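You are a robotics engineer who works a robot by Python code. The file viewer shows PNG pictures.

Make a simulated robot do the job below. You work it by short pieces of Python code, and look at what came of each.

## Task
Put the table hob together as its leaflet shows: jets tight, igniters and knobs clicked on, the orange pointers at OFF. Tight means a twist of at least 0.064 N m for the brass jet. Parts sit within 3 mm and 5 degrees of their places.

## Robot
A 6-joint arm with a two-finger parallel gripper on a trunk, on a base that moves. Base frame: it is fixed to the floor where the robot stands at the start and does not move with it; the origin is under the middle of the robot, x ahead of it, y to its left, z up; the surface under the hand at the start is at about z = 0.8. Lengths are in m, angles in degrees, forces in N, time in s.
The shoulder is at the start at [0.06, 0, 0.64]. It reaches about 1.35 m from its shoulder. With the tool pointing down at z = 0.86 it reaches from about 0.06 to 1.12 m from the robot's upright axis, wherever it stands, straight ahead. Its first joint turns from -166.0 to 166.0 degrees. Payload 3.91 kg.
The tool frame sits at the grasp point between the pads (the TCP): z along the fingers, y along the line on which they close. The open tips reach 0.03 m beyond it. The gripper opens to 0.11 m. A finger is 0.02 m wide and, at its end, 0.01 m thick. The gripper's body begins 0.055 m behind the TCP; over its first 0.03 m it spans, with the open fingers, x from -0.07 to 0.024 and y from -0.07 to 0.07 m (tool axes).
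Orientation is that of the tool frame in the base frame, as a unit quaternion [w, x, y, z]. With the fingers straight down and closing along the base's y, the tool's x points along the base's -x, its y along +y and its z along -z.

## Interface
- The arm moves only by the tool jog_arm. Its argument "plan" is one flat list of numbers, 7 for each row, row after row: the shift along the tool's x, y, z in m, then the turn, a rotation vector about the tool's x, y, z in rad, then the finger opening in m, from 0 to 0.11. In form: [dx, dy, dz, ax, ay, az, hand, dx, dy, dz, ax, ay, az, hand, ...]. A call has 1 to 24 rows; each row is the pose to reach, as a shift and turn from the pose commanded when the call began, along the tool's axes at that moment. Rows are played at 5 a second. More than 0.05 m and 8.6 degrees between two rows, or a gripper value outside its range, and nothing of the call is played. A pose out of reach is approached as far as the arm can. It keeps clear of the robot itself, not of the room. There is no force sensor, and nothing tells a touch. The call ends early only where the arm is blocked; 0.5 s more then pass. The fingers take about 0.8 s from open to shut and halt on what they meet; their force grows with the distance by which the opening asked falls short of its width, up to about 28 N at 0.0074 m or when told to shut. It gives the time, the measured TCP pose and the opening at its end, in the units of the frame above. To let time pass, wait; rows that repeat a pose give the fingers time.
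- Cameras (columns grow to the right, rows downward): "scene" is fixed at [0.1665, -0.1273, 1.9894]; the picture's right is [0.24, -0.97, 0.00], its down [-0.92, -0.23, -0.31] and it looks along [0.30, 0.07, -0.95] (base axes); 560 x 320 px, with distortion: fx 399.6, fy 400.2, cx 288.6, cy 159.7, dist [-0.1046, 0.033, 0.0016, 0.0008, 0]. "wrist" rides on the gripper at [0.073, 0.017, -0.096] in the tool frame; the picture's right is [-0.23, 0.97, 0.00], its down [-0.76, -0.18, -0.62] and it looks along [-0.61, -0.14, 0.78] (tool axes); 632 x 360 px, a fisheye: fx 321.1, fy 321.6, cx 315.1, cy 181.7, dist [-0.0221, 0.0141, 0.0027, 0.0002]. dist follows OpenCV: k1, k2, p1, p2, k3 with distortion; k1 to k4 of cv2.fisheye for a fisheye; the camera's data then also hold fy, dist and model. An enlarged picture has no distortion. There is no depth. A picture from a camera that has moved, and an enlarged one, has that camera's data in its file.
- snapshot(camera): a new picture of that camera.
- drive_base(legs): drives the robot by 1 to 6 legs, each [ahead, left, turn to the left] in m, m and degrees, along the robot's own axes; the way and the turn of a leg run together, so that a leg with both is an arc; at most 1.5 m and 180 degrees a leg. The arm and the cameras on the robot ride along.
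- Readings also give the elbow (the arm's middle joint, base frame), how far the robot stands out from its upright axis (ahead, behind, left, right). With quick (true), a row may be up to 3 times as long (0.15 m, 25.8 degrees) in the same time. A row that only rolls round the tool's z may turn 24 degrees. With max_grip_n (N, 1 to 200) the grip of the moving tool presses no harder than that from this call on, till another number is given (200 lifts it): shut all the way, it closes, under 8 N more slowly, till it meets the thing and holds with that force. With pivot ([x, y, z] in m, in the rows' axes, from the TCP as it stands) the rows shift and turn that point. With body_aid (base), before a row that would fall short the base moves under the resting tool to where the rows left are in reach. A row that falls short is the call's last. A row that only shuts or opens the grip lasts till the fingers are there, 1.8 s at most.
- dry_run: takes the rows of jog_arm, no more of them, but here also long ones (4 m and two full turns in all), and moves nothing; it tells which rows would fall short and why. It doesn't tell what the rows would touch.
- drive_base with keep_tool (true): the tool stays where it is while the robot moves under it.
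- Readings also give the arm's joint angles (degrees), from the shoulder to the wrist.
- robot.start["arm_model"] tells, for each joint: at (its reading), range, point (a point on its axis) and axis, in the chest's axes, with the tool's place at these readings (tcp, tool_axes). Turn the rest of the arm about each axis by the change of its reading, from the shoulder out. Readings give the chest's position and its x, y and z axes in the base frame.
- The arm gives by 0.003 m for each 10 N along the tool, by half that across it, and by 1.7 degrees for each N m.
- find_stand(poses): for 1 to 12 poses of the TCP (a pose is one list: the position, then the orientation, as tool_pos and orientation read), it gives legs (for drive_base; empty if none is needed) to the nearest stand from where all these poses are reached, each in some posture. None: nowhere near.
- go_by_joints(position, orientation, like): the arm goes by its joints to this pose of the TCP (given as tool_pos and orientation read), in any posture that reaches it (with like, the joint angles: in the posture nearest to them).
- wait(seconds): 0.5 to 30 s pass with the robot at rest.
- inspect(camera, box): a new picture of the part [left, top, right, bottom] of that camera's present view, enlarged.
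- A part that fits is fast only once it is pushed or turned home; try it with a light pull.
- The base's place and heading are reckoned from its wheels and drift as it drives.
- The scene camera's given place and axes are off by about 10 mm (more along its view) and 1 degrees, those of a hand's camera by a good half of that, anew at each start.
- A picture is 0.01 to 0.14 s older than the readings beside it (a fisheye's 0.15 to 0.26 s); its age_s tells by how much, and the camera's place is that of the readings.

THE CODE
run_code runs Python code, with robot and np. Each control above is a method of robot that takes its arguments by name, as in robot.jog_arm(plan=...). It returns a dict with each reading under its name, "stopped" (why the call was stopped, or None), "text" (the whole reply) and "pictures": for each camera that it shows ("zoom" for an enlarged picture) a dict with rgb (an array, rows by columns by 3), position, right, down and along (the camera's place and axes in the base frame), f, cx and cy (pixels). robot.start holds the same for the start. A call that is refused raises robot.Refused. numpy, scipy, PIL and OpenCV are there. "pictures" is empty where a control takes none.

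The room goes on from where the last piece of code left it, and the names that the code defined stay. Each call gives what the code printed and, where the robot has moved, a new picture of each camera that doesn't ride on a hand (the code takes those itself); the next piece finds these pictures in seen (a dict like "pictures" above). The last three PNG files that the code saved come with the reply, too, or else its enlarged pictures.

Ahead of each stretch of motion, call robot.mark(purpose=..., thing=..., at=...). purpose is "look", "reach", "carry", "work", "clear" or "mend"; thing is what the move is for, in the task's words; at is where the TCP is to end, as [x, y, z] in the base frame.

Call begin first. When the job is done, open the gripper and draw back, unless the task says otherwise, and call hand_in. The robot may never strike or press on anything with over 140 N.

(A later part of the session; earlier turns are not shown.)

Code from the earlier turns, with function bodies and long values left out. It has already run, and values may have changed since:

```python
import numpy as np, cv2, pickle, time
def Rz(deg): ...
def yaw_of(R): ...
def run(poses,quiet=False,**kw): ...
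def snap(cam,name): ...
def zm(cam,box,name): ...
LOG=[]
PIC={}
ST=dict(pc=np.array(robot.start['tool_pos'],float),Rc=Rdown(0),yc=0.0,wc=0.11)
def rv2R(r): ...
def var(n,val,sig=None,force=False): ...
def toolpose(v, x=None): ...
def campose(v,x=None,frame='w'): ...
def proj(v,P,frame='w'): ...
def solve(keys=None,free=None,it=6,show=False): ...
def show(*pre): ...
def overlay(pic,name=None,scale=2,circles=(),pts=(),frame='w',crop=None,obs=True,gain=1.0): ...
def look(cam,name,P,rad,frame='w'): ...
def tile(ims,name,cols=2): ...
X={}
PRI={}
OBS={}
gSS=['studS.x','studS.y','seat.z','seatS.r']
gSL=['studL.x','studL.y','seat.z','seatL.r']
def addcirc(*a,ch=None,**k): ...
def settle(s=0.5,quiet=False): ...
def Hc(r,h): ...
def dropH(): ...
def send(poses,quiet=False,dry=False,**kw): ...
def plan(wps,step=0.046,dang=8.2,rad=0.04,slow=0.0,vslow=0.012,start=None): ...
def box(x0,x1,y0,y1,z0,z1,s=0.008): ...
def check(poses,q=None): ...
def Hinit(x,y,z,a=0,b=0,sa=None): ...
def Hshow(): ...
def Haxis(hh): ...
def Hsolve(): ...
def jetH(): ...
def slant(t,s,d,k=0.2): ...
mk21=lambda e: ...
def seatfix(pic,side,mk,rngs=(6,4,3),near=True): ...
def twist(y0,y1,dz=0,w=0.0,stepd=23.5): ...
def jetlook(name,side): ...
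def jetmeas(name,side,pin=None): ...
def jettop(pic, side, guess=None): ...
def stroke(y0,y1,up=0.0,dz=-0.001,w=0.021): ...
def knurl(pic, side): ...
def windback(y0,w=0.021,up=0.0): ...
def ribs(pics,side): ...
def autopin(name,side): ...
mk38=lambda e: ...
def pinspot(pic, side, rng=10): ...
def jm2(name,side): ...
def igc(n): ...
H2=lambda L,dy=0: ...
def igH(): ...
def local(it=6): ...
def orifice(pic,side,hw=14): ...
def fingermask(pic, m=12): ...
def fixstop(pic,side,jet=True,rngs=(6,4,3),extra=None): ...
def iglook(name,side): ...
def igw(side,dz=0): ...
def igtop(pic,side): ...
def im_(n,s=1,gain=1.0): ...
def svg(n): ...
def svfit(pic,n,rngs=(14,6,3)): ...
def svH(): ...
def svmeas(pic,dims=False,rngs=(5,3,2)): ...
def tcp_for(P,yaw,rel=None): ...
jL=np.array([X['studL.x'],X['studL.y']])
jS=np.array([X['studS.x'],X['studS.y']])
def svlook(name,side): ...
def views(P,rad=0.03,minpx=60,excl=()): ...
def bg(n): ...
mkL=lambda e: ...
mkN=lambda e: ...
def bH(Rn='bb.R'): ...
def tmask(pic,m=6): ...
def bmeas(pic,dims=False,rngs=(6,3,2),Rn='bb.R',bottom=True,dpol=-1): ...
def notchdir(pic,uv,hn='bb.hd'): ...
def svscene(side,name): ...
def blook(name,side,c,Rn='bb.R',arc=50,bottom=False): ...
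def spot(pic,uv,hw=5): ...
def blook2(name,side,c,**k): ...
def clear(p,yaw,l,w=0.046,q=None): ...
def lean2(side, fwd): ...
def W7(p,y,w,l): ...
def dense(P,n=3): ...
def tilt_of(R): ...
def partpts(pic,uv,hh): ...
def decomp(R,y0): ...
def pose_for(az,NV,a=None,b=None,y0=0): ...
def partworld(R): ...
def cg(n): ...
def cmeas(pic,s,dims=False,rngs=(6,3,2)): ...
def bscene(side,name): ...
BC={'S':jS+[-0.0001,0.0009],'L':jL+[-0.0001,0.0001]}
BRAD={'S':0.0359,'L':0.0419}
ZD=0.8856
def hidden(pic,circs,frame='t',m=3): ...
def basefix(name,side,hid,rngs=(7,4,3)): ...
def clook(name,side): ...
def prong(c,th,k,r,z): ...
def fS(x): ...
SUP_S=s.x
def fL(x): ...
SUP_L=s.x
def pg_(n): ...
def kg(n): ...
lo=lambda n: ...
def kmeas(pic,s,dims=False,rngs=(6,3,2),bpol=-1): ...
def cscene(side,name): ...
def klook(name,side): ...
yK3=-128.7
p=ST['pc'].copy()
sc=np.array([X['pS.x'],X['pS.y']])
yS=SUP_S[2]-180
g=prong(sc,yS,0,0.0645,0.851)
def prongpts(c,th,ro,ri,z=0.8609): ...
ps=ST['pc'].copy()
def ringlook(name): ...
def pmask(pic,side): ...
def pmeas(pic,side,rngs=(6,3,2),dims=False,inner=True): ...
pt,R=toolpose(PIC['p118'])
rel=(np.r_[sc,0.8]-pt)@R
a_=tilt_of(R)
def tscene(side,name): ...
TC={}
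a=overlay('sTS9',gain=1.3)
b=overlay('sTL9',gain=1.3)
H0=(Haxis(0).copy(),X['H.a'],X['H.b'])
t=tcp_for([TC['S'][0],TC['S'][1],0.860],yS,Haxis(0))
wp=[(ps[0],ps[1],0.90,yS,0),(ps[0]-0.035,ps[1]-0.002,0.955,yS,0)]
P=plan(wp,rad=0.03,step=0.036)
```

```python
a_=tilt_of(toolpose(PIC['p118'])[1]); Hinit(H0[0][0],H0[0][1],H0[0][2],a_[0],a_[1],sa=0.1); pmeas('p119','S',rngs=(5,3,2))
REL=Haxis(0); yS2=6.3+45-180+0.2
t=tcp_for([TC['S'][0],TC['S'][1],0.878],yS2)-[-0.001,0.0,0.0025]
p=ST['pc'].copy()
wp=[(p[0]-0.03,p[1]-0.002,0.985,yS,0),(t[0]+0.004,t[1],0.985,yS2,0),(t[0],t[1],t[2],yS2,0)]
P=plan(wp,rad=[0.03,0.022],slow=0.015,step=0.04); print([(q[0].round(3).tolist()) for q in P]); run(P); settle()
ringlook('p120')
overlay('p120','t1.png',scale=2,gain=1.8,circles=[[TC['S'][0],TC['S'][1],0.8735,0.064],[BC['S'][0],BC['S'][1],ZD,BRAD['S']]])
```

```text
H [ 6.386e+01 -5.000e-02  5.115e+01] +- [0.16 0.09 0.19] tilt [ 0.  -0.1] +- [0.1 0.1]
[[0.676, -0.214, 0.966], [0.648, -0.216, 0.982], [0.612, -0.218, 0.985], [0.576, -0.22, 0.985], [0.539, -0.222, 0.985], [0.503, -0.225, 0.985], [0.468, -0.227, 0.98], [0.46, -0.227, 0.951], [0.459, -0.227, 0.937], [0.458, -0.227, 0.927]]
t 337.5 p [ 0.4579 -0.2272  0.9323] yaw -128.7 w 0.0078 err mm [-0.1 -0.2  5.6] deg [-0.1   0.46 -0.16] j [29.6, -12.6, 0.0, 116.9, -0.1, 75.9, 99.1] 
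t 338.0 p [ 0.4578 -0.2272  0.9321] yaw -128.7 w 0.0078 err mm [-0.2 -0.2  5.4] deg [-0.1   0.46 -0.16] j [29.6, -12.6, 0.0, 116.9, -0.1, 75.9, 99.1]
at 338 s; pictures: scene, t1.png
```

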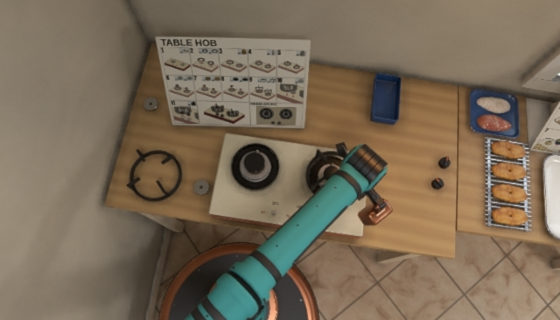

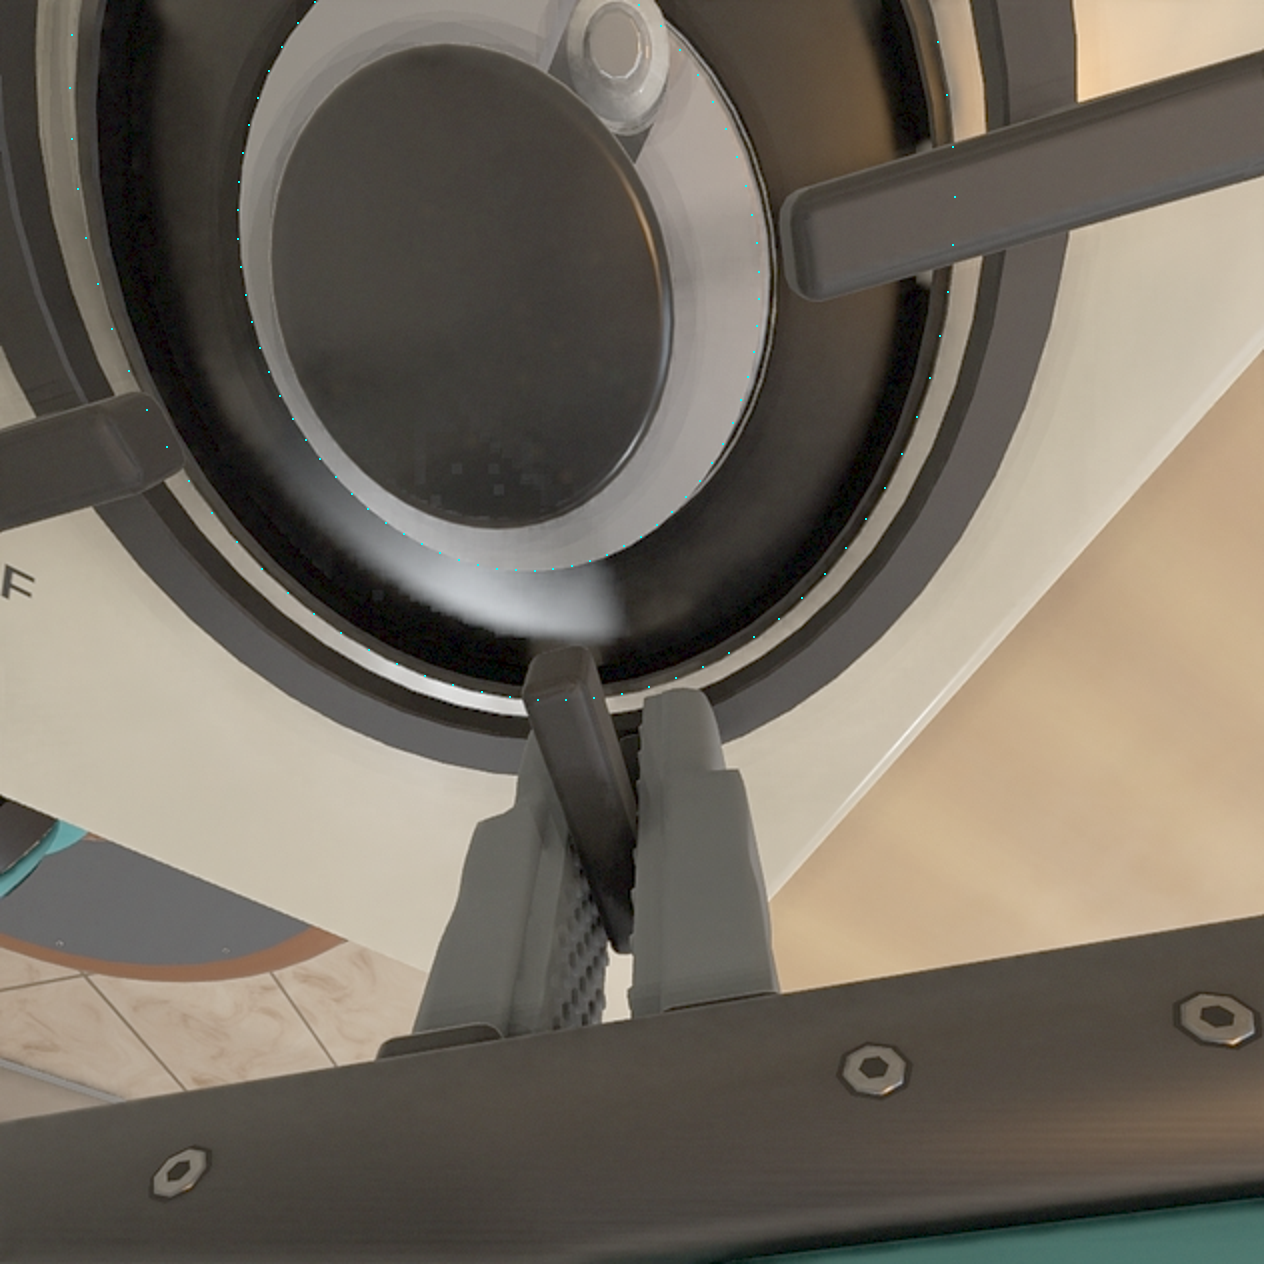

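```python
def plook(pic,side,rngs=(5,3,2),tray=True):
    for k in [k for k in OBS if k.startswith('H')]: OBS.pop(k)
    pmeas(pic,side,rngs=(3,2),inner=tray); mk=pmask(pic,side); c=BC[side]; ro=0.064 if side=='S' else 0.070
    az=ST['yc']; tx,ty='T%s.x'%side,'T%s.y'%side; var(tx,TC[side][0]); var(ty,TC[side][1]); var('T.z',0.8735,0.0007); s=PIC[pic]['stop']
    for rng in rngs:
        ks=[addcirc('disc'+side,pic,[c[0],c[1],ZD,BRAD[side]],rng,pol=-1,arc=(az,100),mask=mk,n=160,neff=12)]
        if tray: ks.append(addcirc('tray'+side,pic,[tx,ty,'T.z',ro],rng,pol=1,arc=(az,110),mask=mk,n=200,neff=12,thr=8))
        solve(keys=ks,free=lambda n:n.startswith('st%d_'%s) or (tray and n in (tx,ty,'T.z')))
    pt,R=toolpose(PIC[pic]); b=pt+R@Haxis(0); T=np.array([X[tx],X[ty]]); j=jL if side=='L' else jS; partworld(R)
    print('tcp',pt.round(4),'true-cmd',((pt-ST['pc'])*1e3).round(1),'yaw %.2f'%yaw_of(R),'tray - jet',((T-j)*1e3).round(2),'Tz %.4f'%X['T.z'],'ring - tray',((b-np.r_[T,0.860])*1e3).round(2))
    overlay(pic,pic+'.png',scale=2,gain=1.8); return pt,R,b-np.r_[T,0.860]
pt120,R120,e120=plook('p120','S')
```

```text
H [ 6.385e+01 -5.000e-02  5.121e+01] +- [0.18 0.09 0.21] tilt [ 0.  -0.1] +- [0.1 0.1]
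part up tilt deg [0.34 0.18]
tcp [ 0.4584 -0.2266  0.9315] true-cmd [0.4 0.4 4.8] yaw -128.59 tray - jet [-0.29 -0.79] Tz 0.8730 ring - tray [ 1.49  0.27 19.96]
at 338 s; pictures: p120.png
```

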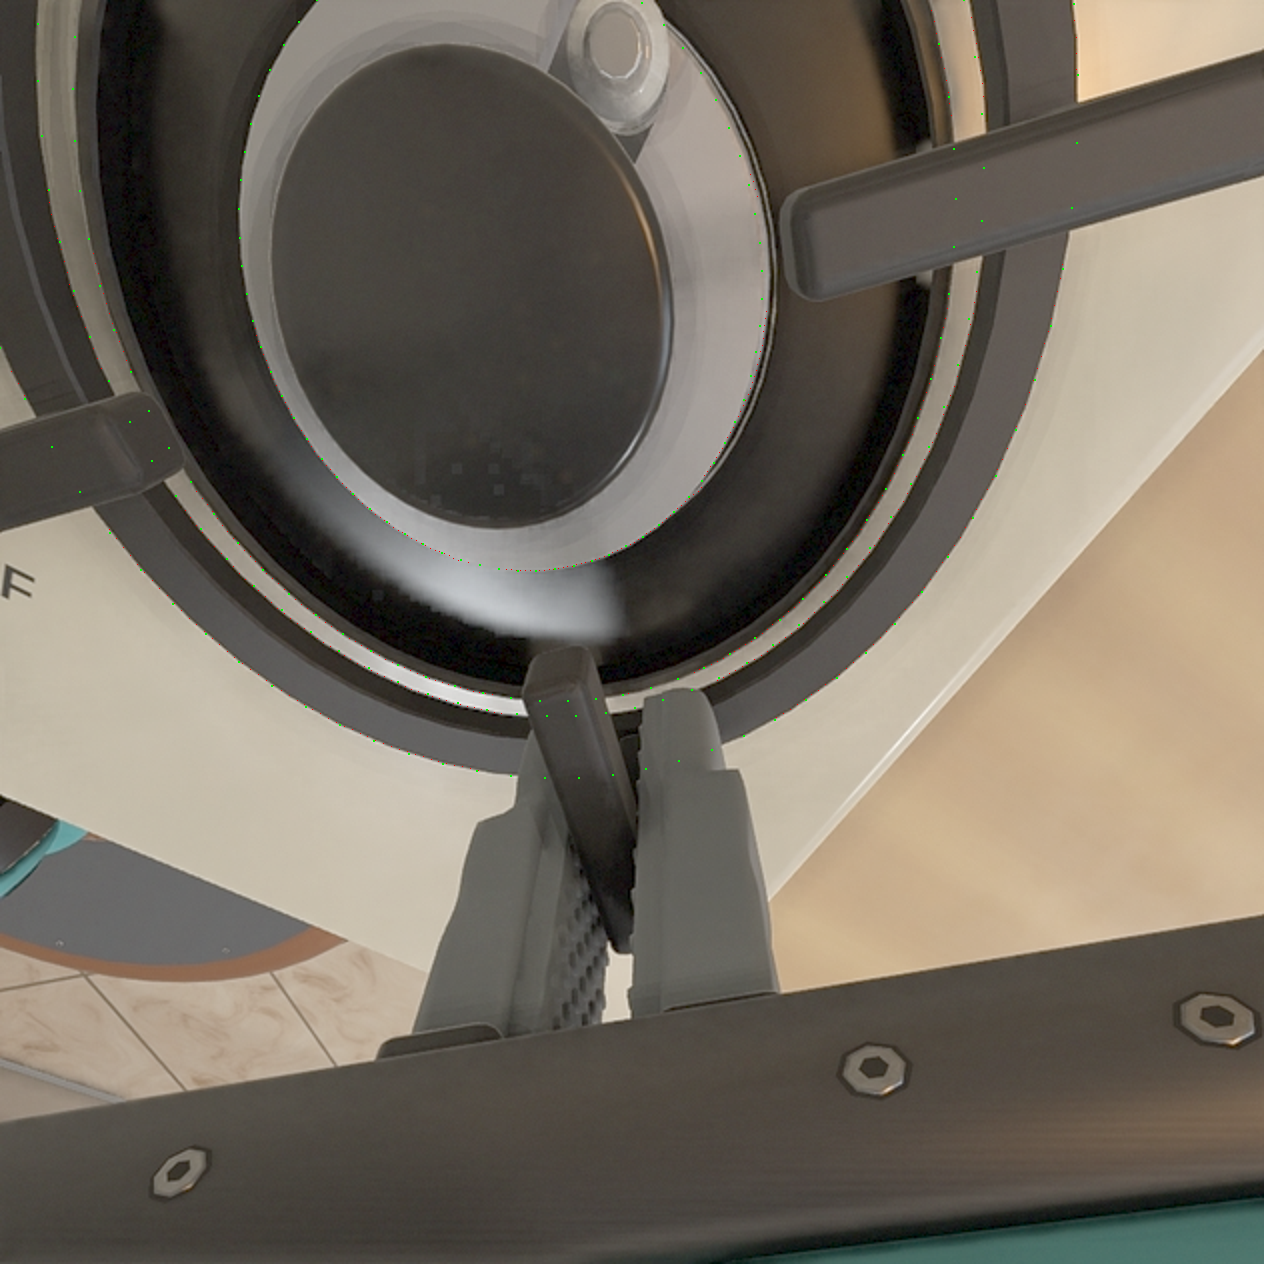

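```python
p=ST['pc']+[-0.0014,-0.0001,-0.0035]
send([(p,yS2,0)]); settle(); ringlook('p121')
pt121,R121,e121=plook('p121','S')
if np.linalg.norm(e121[:2])<0.0007:
    Z=lambda z:np.r_[p[:2]-0.5*e121[:2],z]; z0=p[2]; d=e121[2]+0.0006
    send([(Z(z0-0.003),yS2,0),(Z(z0-0.007),yS2,0)])
    if ST['p'][2]-pt121[2]<-0.005:
        send([(Z(z0-0.012),yS2,0),(Z(z0-d),yS2,0)])
    settle(); ringlook('p122'); pt122,R122,e122=plook('p122','S',tray=False)
```

```text
t 338.7 p [ 0.4574 -0.2278  0.9276] yaw -128.7 w 0.0078 err mm [ 0.8 -0.7  4.4] deg [-0.15  0.31 -0.16] j [29.7, -12.7, 0.0, 117.4, -0.1, 75.4, 99.0] 
t 339.2 p [ 0.4572 -0.2278  0.9275] yaw -128.7 w 0.0078 err mm [ 0.6 -0.7  4.3] deg [-0.1   0.46 -0.16] j [29.7, -12.7, 0.0, 117.4, -0.1, 75.4, 99.0] 
H [ 6.385e+01 -5.000e-02  5.121e+01] +- [0.18 0.09 0.21] tilt [ 0.  -0.1] +- [0.1 0.1]
part up tilt deg [0.36 0.18]
tcp [ 0.4568 -0.2268  0.927 ] true-cmd [0.2 0.3 3.8] yaw -128.74 tray - jet [-0.32 -0.78] Tz 0.8730 ring - tray [6.000e-02 1.000e-02 1.546e+01]
t 339.9 p [ 0.4564 -0.2266  0.9204] yaw -128.7 w 0.0078 err mm [-0.2  0.5  4.2] deg [-0.1   0.46 -0.16] j [29.8, -12.6, 0.0, 118.1, -0.1, 74.7, 98.9] 
t 341.3 p [ 0.4556 -0.2265  0.9105] yaw -128.7 w 0.0078 err mm [-1.   0.6  3.4] deg [ 0.15 -0.05 -0.16] j [29.9, -12.6, 0.0, 119.1, 0.1, 73.5, 98.7] 
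t 341.8 p [ 0.4556 -0.2265  0.9105] yaw -128.7 w 0.0078 err mm [-1.   0.6  3.4] deg [ 0.15 -0.05 -0.16] j [29.9, -12.6, 0.0, 119.1, 0.1, 73.4, 98.7] 
H [ 6.396e+01 -5.000e-02  5.145e+01] +- [0.25 0.1  0.29] tilt [ 0.  -0.1] +- [0.1 0.1]
part up tilt deg [ 0.15 -0.02]
tcp [ 0.4553 -0.2269  0.9106] true-cmd [-1.3  0.2  3.5] yaw -128.67 tray - jet [-0.32 -0.78] Tz 0.8730 ring - tray [-1.32  0.2  -0.84]
at 342 s; pictures: scene, p121.png, p122.png
```

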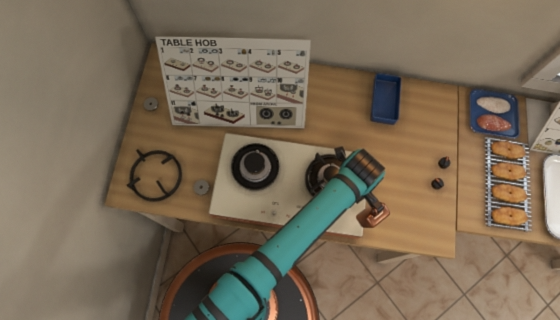

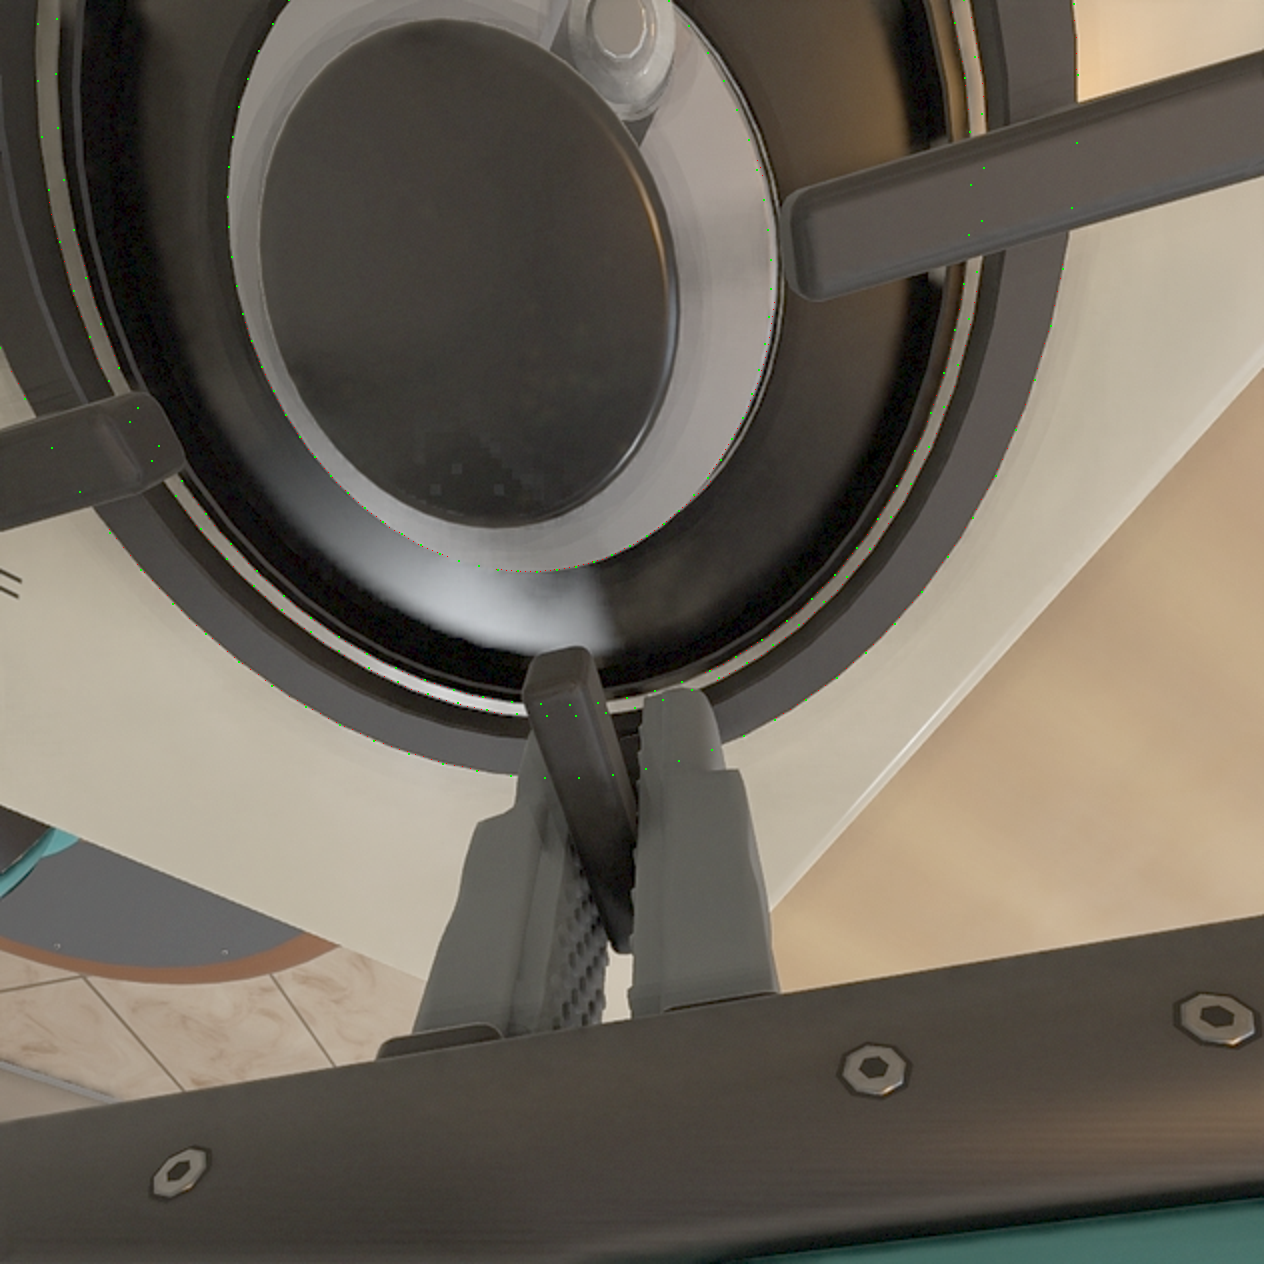

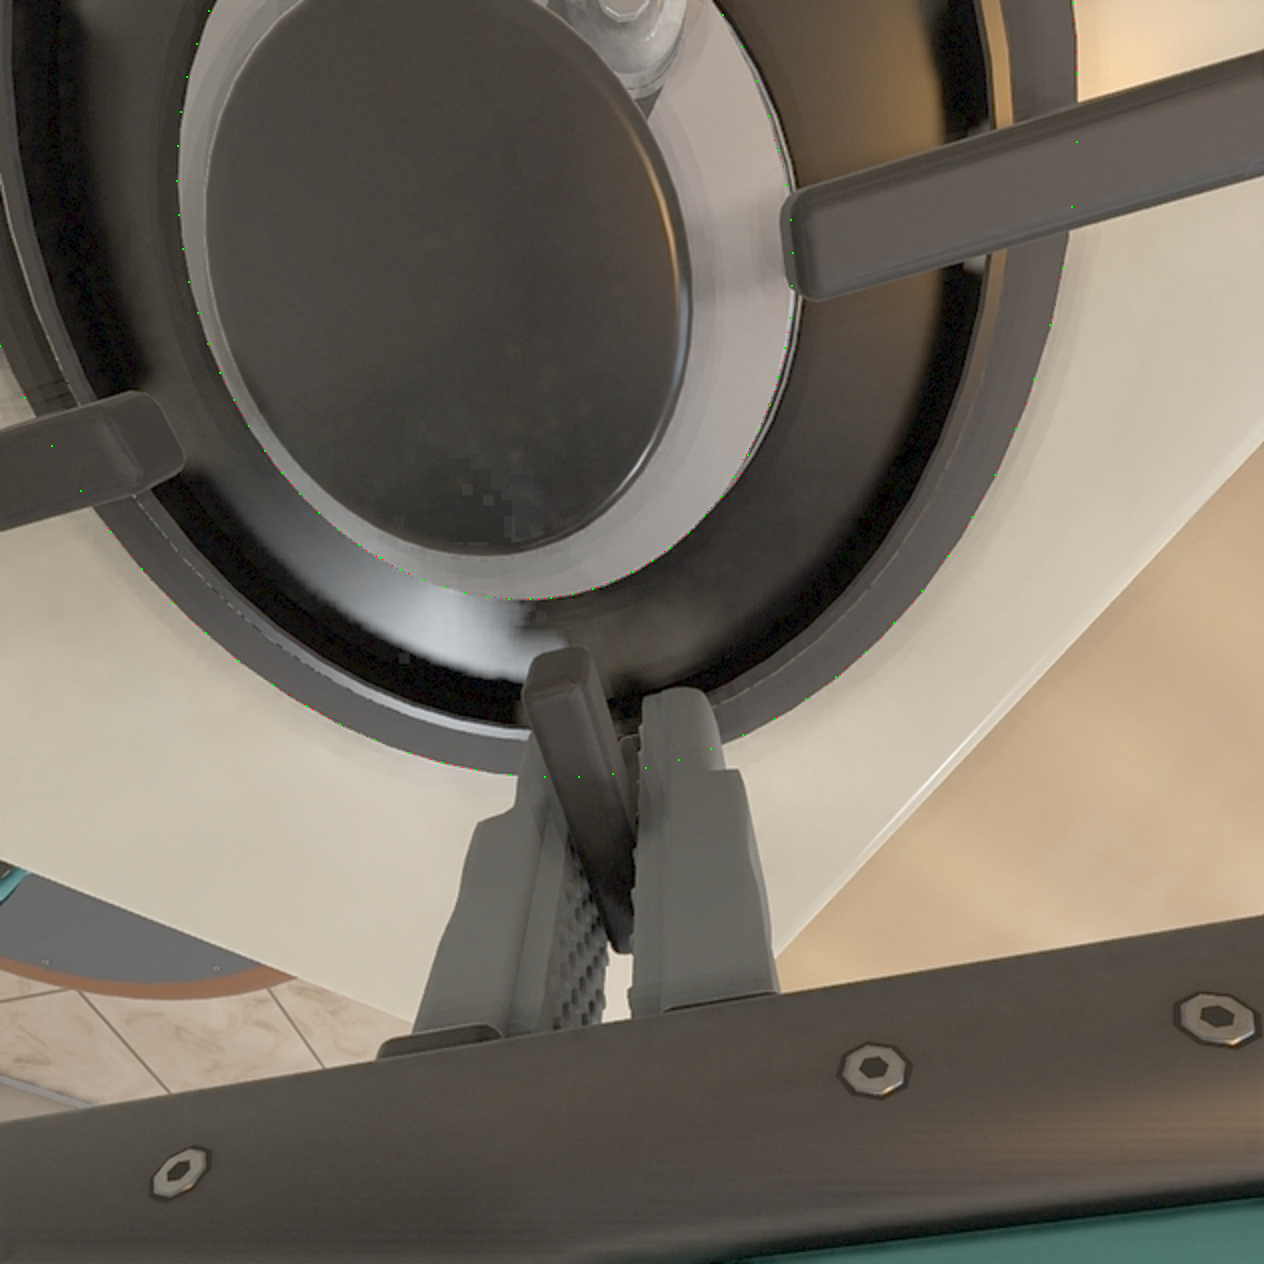

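```python
p=ST['pc'].copy(); sc=np.array([X['pL.x'],X['pL.y']]); yL=SUP_L[2]-90
zm('scene',[120,142,190,210],'sP4'); ch_=np.abs(PIC['sP4']['rgb'].astype(float)-PIC['sP2']['rgb']).mean(); print('change',ch_); assert ch_<4
g=prong(sc,yL,0,0.0705,0.851); print(g,yL)
wp=[(p[0],p[1],0.985,yS2,0.026),(g[0],g[1]-0.03,0.975,yL-2,0.026),(g[0]+0.0005,g[1]-0.0008,0.897,yL,0.026),(g[0]+0.0008,g[1]-0.001,0.8478,yL,0.026)]
P=plan(wp,rad=[0.02,0.05,0.01],slow=0.04,vslow=0.016,start=list(p)+[yS2,0.026,0,0]); print([(q[0].round(3).tolist(),round(q[1])) for q in P]); check(P)
robot.mark(purpose='clear',thing='small pan support',at=[float(p[0]),float(p[1]),0.98])
send([(p,yS2,0.026)])
robot.mark(purpose='reach',thing='large pan support',at=[float(x) for x in g])
run(P); settle()
def ringlook(name):
    snap('wrist','full%d'%len(LOG)); zm('wrist',[112,0,492,215],name)
ringlook('p123')
overlay('p123','t1.png',scale=2,gain=1.6,circles=pg_('pL'),pts=prongpts(sc,yL,SUP_L[3],SUP_L[4]))
```

```text
change 4.0868092991913745
Traceback (most recent call last):
  File "code187", line 2, in <module>
    zm('scene',[120,142,190,210],'sP4'); ch_=np.abs(PIC['sP4']['rgb'].astype(float)-PIC['sP2']['rgb']).mean(); print('change',ch_); assert ch_<4
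                                                                                                                                           ^^^^^
AssertionError
at 342 s; pictures: 843_zoom.png
```

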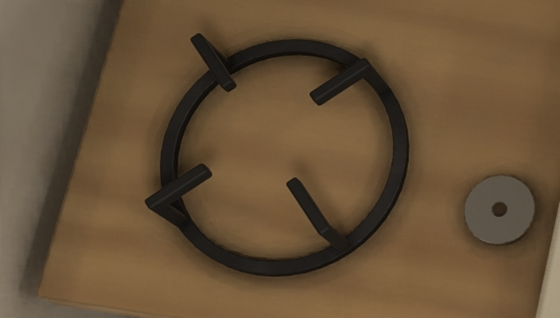

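```python
g=prong(sc,yL,0,0.0705,0.851); print(g,yL)
wp=[(p[0],p[1],0.985,yS2,0.026),(g[0],g[1]-0.03,0.975,yL-2,0.026),(g[0]+0.0005,g[1]-0.0008,0.897,yL,0.026),(g[0]+0.0008,g[1]-0.001,0.8478,yL,0.026)]
P=plan(wp,rad=[0.02,0.05,0.01],slow=0.04,vslow=0.016,start=list(p)+[yS2,0.026,0,0]); print([(q[0].round(3).tolist(),round(q[1])) for q in P]); check(P)
robot.mark(purpose='clear',thing='small pan support',at=[float(p[0]),float(p[1]),0.98])
send([(p,yS2,0.026)])
robot.mark(purpose='reach',thing='large pan support',at=[float(x) for x in g])
run(P); settle()
def ringlook(name):
    snap('wrist','full%d'%len(LOG)); zm('wrist',[112,0,492,215],name)
ringlook('p123')
overlay('p123','t1.png',scale=2,gain=1.6,circles=pg_('pL'),pts=prongpts(sc,yL,SUP_L[3],SUP_L[4]))
```

```text
[0.4404291  0.29537773 0.851     ] -38.69405887159878
[([0.457, -0.227, 0.927], -128), ([0.457, -0.227, 0.969], -128), ([0.455, -0.191, 0.984], -122), ([0.454, -0.146, 0.983], -114), ([0.452, -0.101, 0.982], -106), ([0.451, -0.056, 0.982], -98), ([0.45, -0.011, 0.981], -90), ([0.448, 0.034, 0.98], -82), ([0.447, 0.079, 0.979], -74), ([0.445, 0.124, 0.978], -66), ([0.444, 0.169, 0.977], -58), ([0.442, 0.214, 0.976], -50), ([0.441, 0.257, 0.965], -43), ([0.441, 0.282, 0.93], -40), ([0.441, 0.294, 0.895], -39), ([0.441, 0.294, 0.877], -39), ([0.441, 0.294, 0.862], -39), ([0.441, 0.294, 0.848], -39)]
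18 rows {'wall': (0.1049, 'cam', 15), 'back': (0.3168, 'copper', 17), 'leaf': (0.069, 'copper', 17)} j7 76..99 end [-37.7  -8.  122.1  -0.   65.9  76.4]
t 342.4 p [ 0.4549 -0.2271  0.9091] yaw -128.7 w 0.0258 err mm [-1.7  0.   2. ] deg [ 0.1   0.05 -0.16] j [29.9, -12.6, 0.0, 119.2, 0.1, 73.4, 98.8] 
t 347.3 p [0.4378 0.2942 0.8491] yaw -38.6 w 0.0258 err mm [-3.4 -0.2  1.3] deg [-0.04 -0.11  0.05] j [-38.0, -8.5, 0.0, 122.2, -0.1, 66.2, 76.7] 
t 347.8 p [0.4378 0.2941 0.849 ] yaw -38.6 w 0.0258 err mm [-3.4 -0.3  1.2] deg [-0.04 -0.11  0.05] j [-38.0, -8.5, 0.0, 122.2, -0.1, 66.2, 76.7]
at 348 s; pictures: scene, t1.png
```

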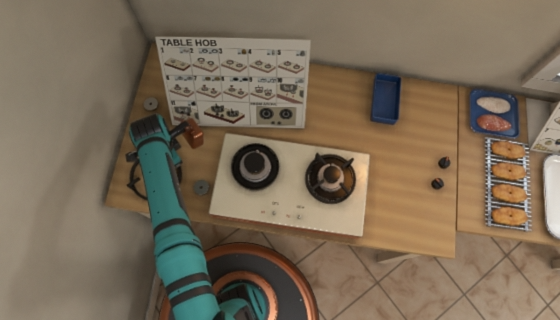

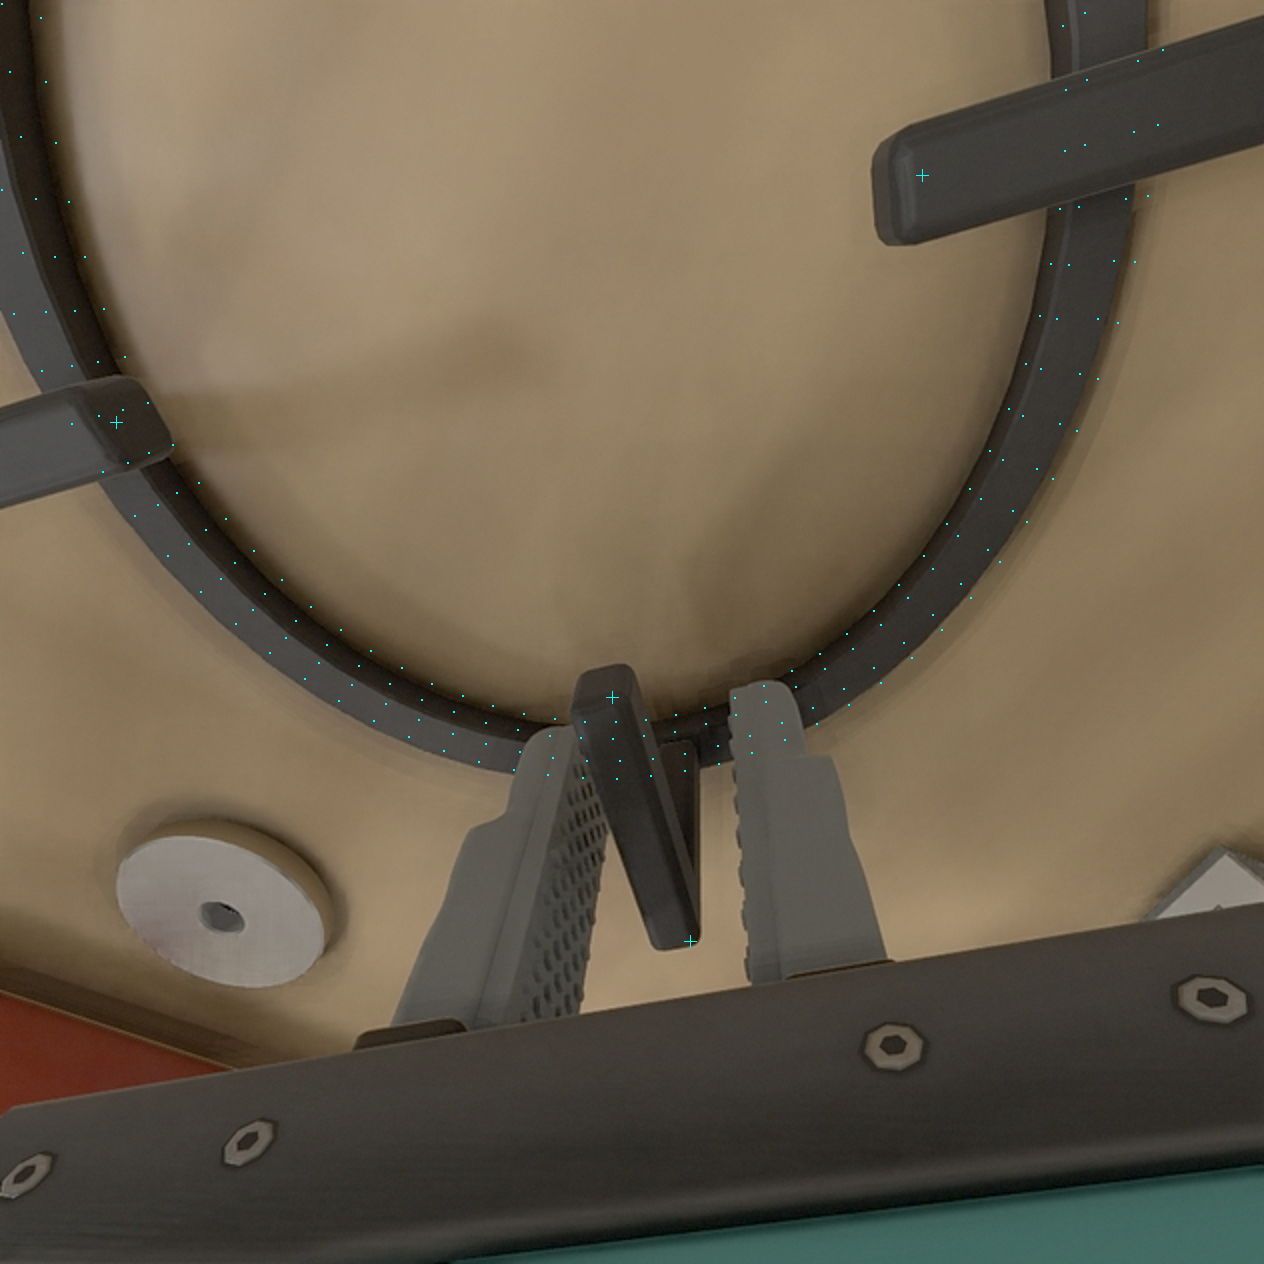

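```python
ps=ST['pc'].copy()
send([(ps,yL,0)]); settle(); ringlook('p124')
pt,R=toolpose(PIC['p124']); rel=(np.r_[sc,0.8]-pt)@R; print(rel)
dropH(); a_=tilt_of(R); Hinit(rel[0],0,rel[2],a_[0],a_[1],sa=0.1); X['pp.roL']=0.0803
pmeas('p124','L',rngs=(8,4,3,2))
overlay('p124','t1.png',scale=1,gain=1.6)
look('wrist','d124',[0.405,0.195,0.805],0.032)
zm('scene',[256,194,316,228],'sSP'); zm('scene',[262,201,286,225],'sSP1'); zm('scene',[287,204,311,228],'sSP2')
def supscene(side,name):
    j=jL if side=='L' else jS; ro=0.080 if side=='L' else 0.074
    look('scene',name,[j[0],j[1],0.88],0.095)
    for n,v_ in (('q.sx',j[0]),('q.sy',j[1]),('q.r',ro)): var(n,v_,force=True)
    for rng in (6,3,2):
        ks=[addcirc('tmpb',name,['q.sx','q.sy',0.8595+0.0073,'q.r'],rng,pol=1,arc=('far',88),thr=10),addcirc('tmpd',name,['q.sx','q.sy',0.8595,'q.r'],rng,pol=1,arc=('near',88),thr=10)]
        solve(keys=ks,free=lambda n:n.startswith('q.'))
    bias={'S':np.array([0.0005,0.00015]),'L':np.array([-0.0001,0.0001])}[side]
    c=np.array([X['q.sx'],X['q.sy']]); print(side,'ring - jet',((c-bias-j)*1e3).round(2),'r',X['q.r']); return c
c=supscene('S','sPS'); overlay('sPS','t2.png',gain=1.5,pts=prongpts(c,51.3,SUP_S[3],SUP_S[4],0.8595+0.0609))
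tile([im_('sSP'),im_('d124',0.5),im_('sSP1'),im_('sSP2')],'t3.png')
```

```text
t 348.4 p [0.4377 0.2945 0.8494] yaw -38.6 w 0.0079 err mm [-3.5  0.1  1.6] deg [-0.15 -0.07  0.05] j [-38.1, -8.5, 0.0, 122.2, -0.1, 66.2, 76.8] 
t 348.9 p [0.4376 0.2946 0.8494] yaw -38.5 w 0.0079 err mm [-3.6  0.2  1.6] deg [-0.15 -0.07  0.16] j [-38.1, -8.5, 0.0, 122.2, -0.2, 66.2, 76.8] 
[0.06934298 0.00240258 0.04918712]
H [69.58  0.36 49.23] +- [0.22 0.1  0.27] tilt [0.1 0.2] +- [0.1 0.1]
S ring - jet [-0.99 -0.47] r 0.07395247718413551
at 349 s; pictures: scene, t1.png, t2.png, t3.png
```

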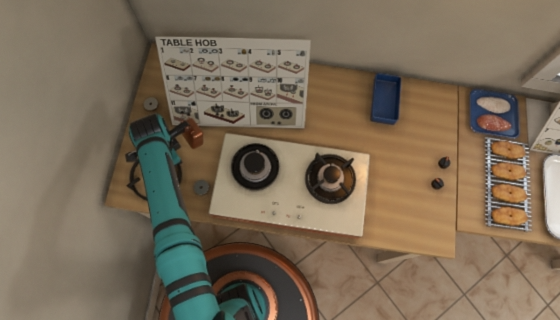

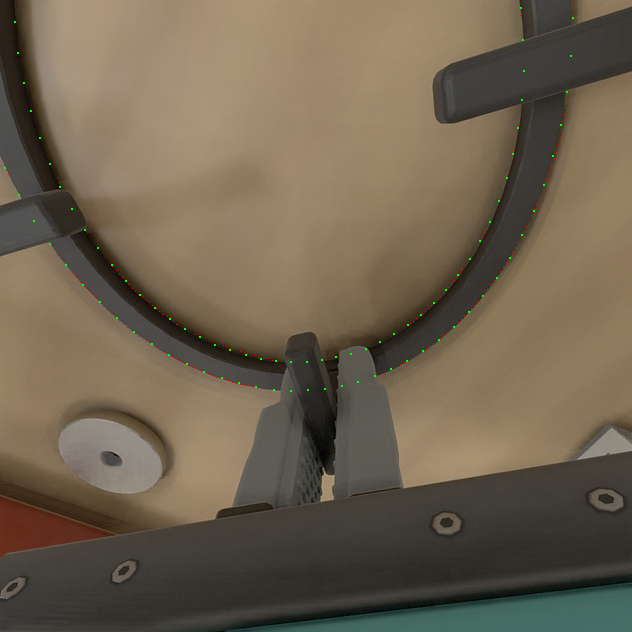

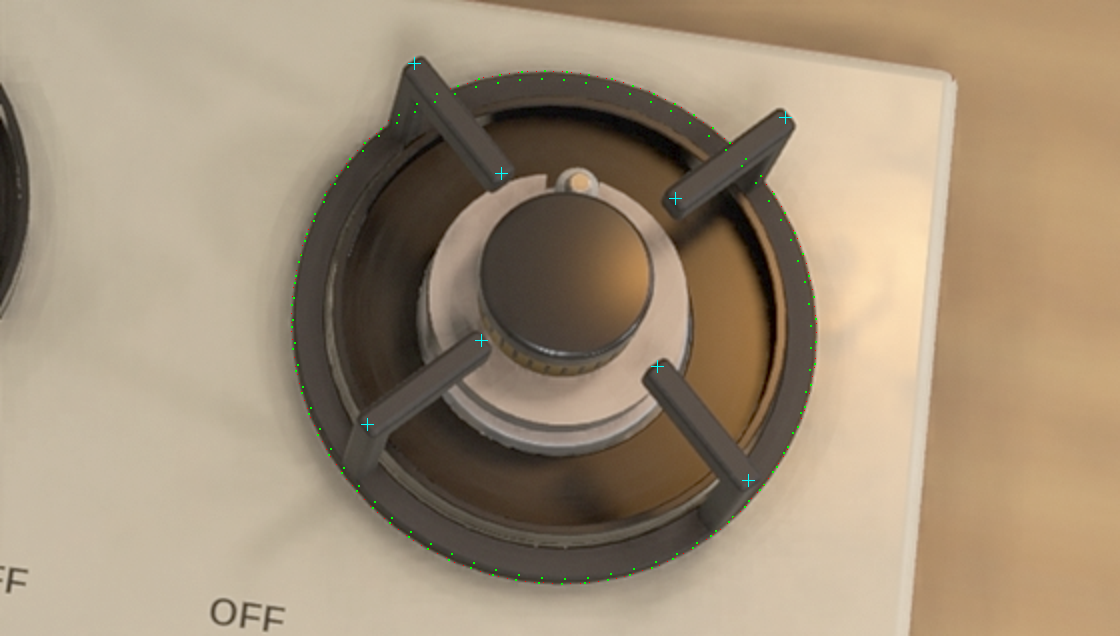

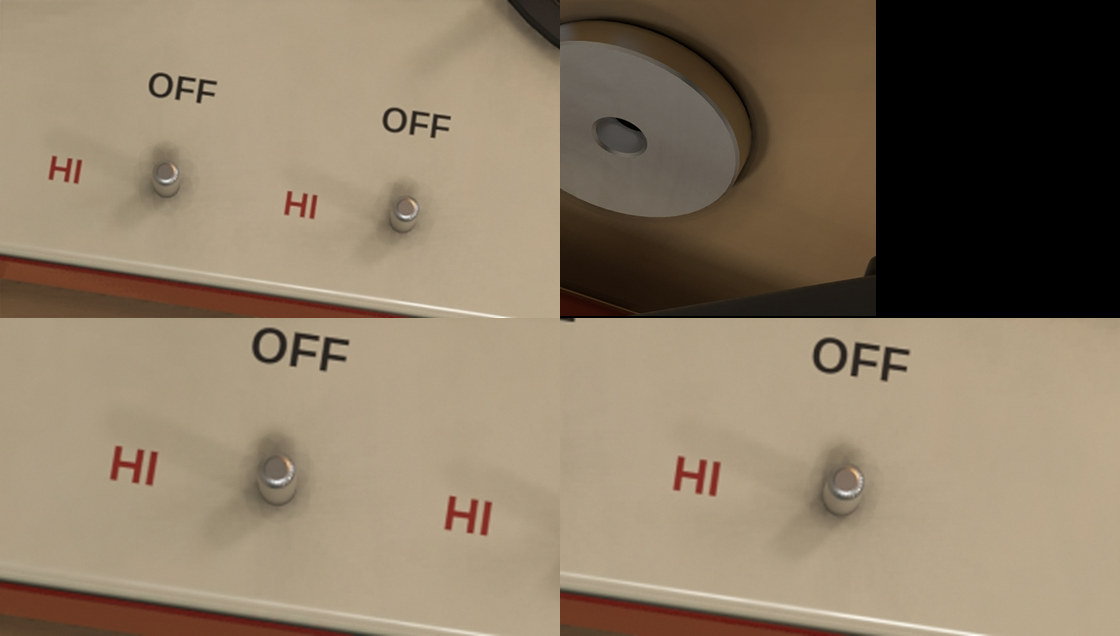

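```python
REL=Haxis(0); yL2=6.3-45
t=tcp_for([TC['L'][0],TC['L'][1],0.8775],yL2)-[0.0,0.0003,0.003]
robot.mark(purpose='carry',thing='large pan support',at=[float(t[0]),float(t[1]),0.909])
wp=[(ps[0],ps[1],0.90,yL,0),(ps[0]+0.012,ps[1]-0.04,0.98,yL,0),(t[0]-0.001,t[1]+0.004,0.984,yL2,0),(t[0],t[1],t[2],yL2,0)]
P=plan(wp,rad=[0.03,0.035,0.022],slow=0.015,step=0.04); print([(q[0].round(3).tolist()) for q in P]); check(P); run(P); settle()
ringlook('p125'); pt125,R125,e125=plook('p125','L',rngs=(8,4,3,2))
```

```text
[[0.441, 0.294, 0.864], [0.442, 0.291, 0.899], [0.446, 0.278, 0.933], [0.452, 0.259, 0.965], [0.462, 0.226, 0.98], [0.472, 0.19, 0.981], [0.483, 0.154, 0.982], [0.493, 0.118, 0.982], [0.504, 0.081, 0.983], [0.515, 0.045, 0.983], [0.525, 0.01, 0.98], [0.528, 0.0, 0.949], [0.528, -0.001, 0.934], [0.528, -0.001, 0.924]]
14 rows {'wall': (0.105, 'cam', 0), 'back': (0.2629, 'copper', 13), 'leaf': (0.0769, 'copper', 0)} j7 39..76 end [ 1.000e-01 -1.140e+01  1.169e+02 -0.000e+00  7.440e+01  3.860e+01]
t 352.4 p [ 0.5283 -0.0024  0.9267] yaw -38.6 w 0.0079 err mm [ 0.2 -1.   3. ] deg [-0.37 -0.36  0.06] j [0.2, -11.8, 0.0, 116.7, -0.4, 74.6, 38.5] 
t 352.9 p [ 0.5287 -0.0023  0.9266] yaw -38.6 w 0.0079 err mm [ 0.6 -0.9  2.9] deg [-0.33 -0.25  0.06] j [0.2, -11.7, 0.0, 116.6, -0.3, 74.8, 38.5] 
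H [ 6.899e+01 -2.000e-02  4.966e+01] +- [0.18 0.1  0.2 ] tilt [0.1 0.2] +- [0.1 0.1]
part up tilt deg [-0.05  0.23]
tcp [ 0.5295 -0.0029  0.9267] true-cmd [ 1.5 -1.5  3. ] yaw -38.66 tray - jet [0.42 0.04] Tz 0.8728 ring - tray [ 2.06 -2.55 16.63]
at 353 s; pictures: scene, p125.png
```

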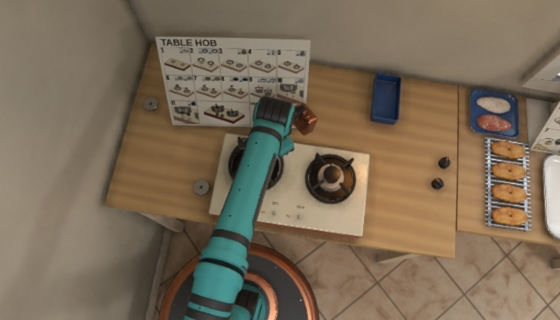

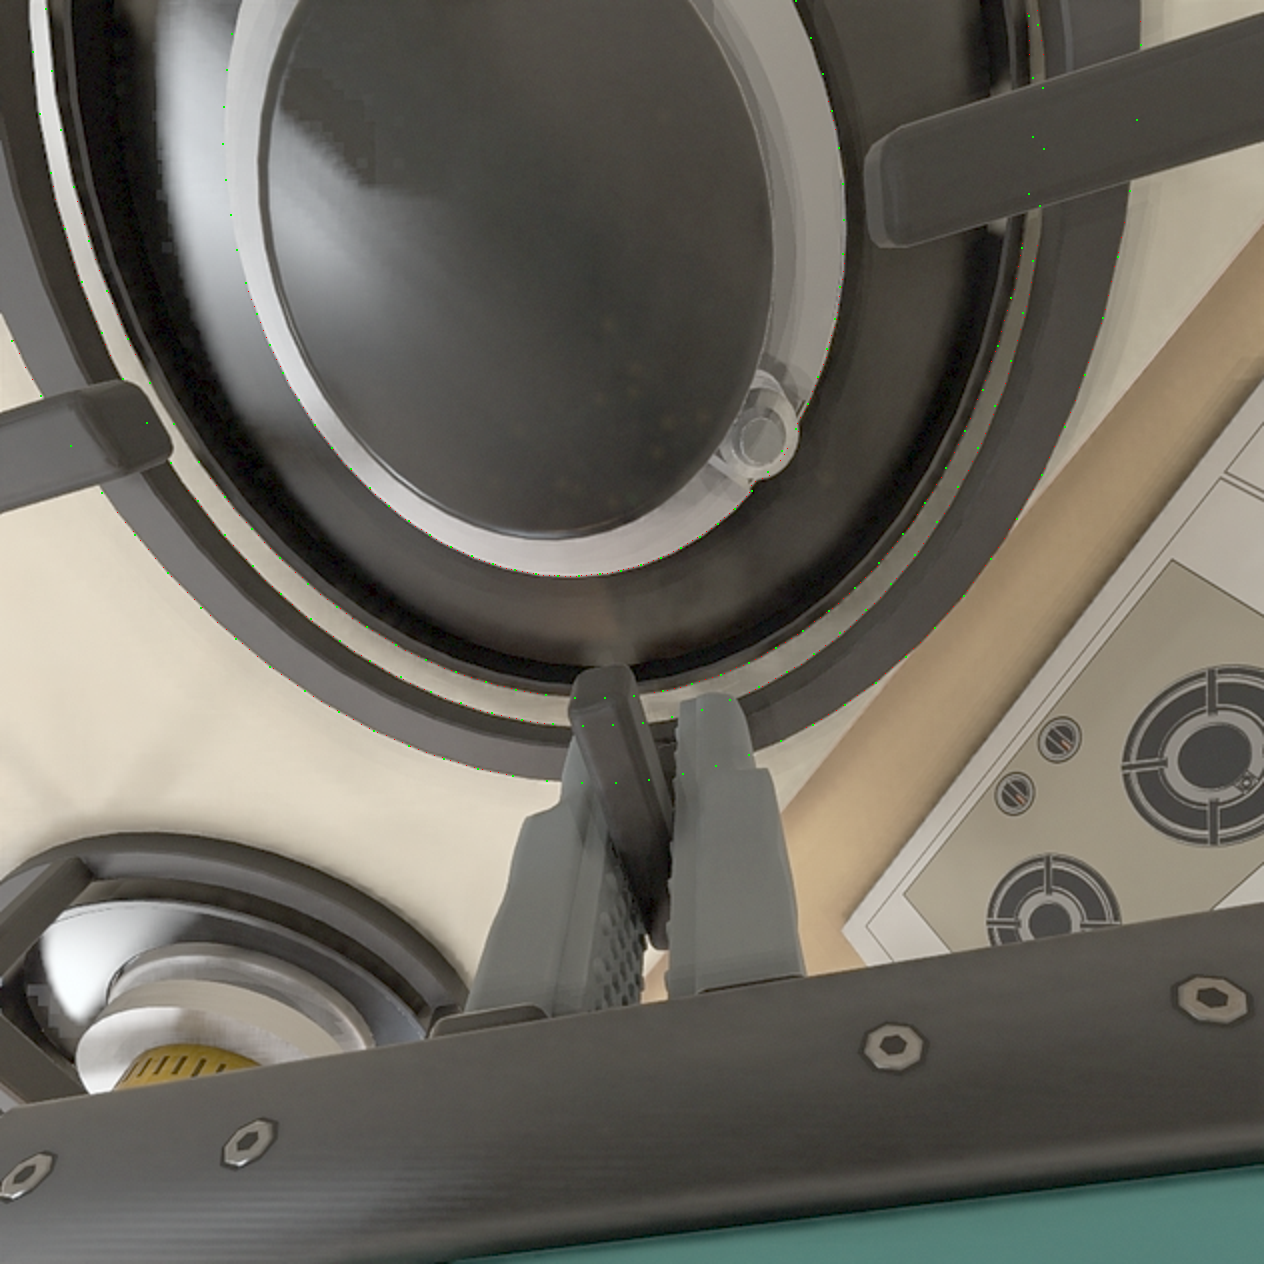

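```python
look('wrist','lf125',[0.655,0.01,0.84],0.04)
p=ST['pc']+[-0.0022,0.0024,-0.0012]
send([(p,yL2,0)]); settle(); ringlook('p126')
pt126,R126,e126=plook('p126','L')
if np.linalg.norm(e126[:2])<0.0007:
    Z=lambda z:np.r_[p[:2]-0.5*e126[:2],z]; z0=p[2]; d=e126[2]+0.0014
    send([(Z(z0-0.003),yL2,0),(Z(z0-0.007),yL2,0)])
    if ST['p'][2]-pt126[2]<-0.005:
        send([(Z(z0-0.012),yL2,0),(Z(z0-d),yL2,0)])
    settle(); ringlook('p127'); pt127,R127,e127=plook('p127','L',tray=False)
```

```text
t 354.2 p [5.282e-01 1.000e-04 9.269e-01] yaw -38.6 w 0.0079 err mm [ 2.3 -0.9  4.4] deg [0.18 0.18 0.06] j [0.0, -11.7, 0.0, 116.7, 0.2, 75.1, 38.5] 
t 354.7 p [5.281e-01 6.000e-04 9.265e-01] yaw -38.6 w 0.0079 err mm [ 2.2 -0.4  4. ] deg [0.18 0.18 0.06] j [0.0, -11.7, 0.0, 116.7, 0.2, 75.0, 38.6] 
H [ 6.899e+01 -2.000e-02  4.966e+01] +- [0.18 0.1  0.2 ] tilt [0.1 0.2] +- [0.1 0.1]
part up tilt deg [ 0.22 -0.19]
tcp [5.280e-01 3.000e-04 9.256e-01] true-cmd [ 2.1 -0.6  3.1] yaw -38.61 tray - jet [ 0.44 -0.05] Tz 0.8728 ring - tray [ 0.24  1.1  16.08]
at 355 s; pictures: scene, p126.png
```

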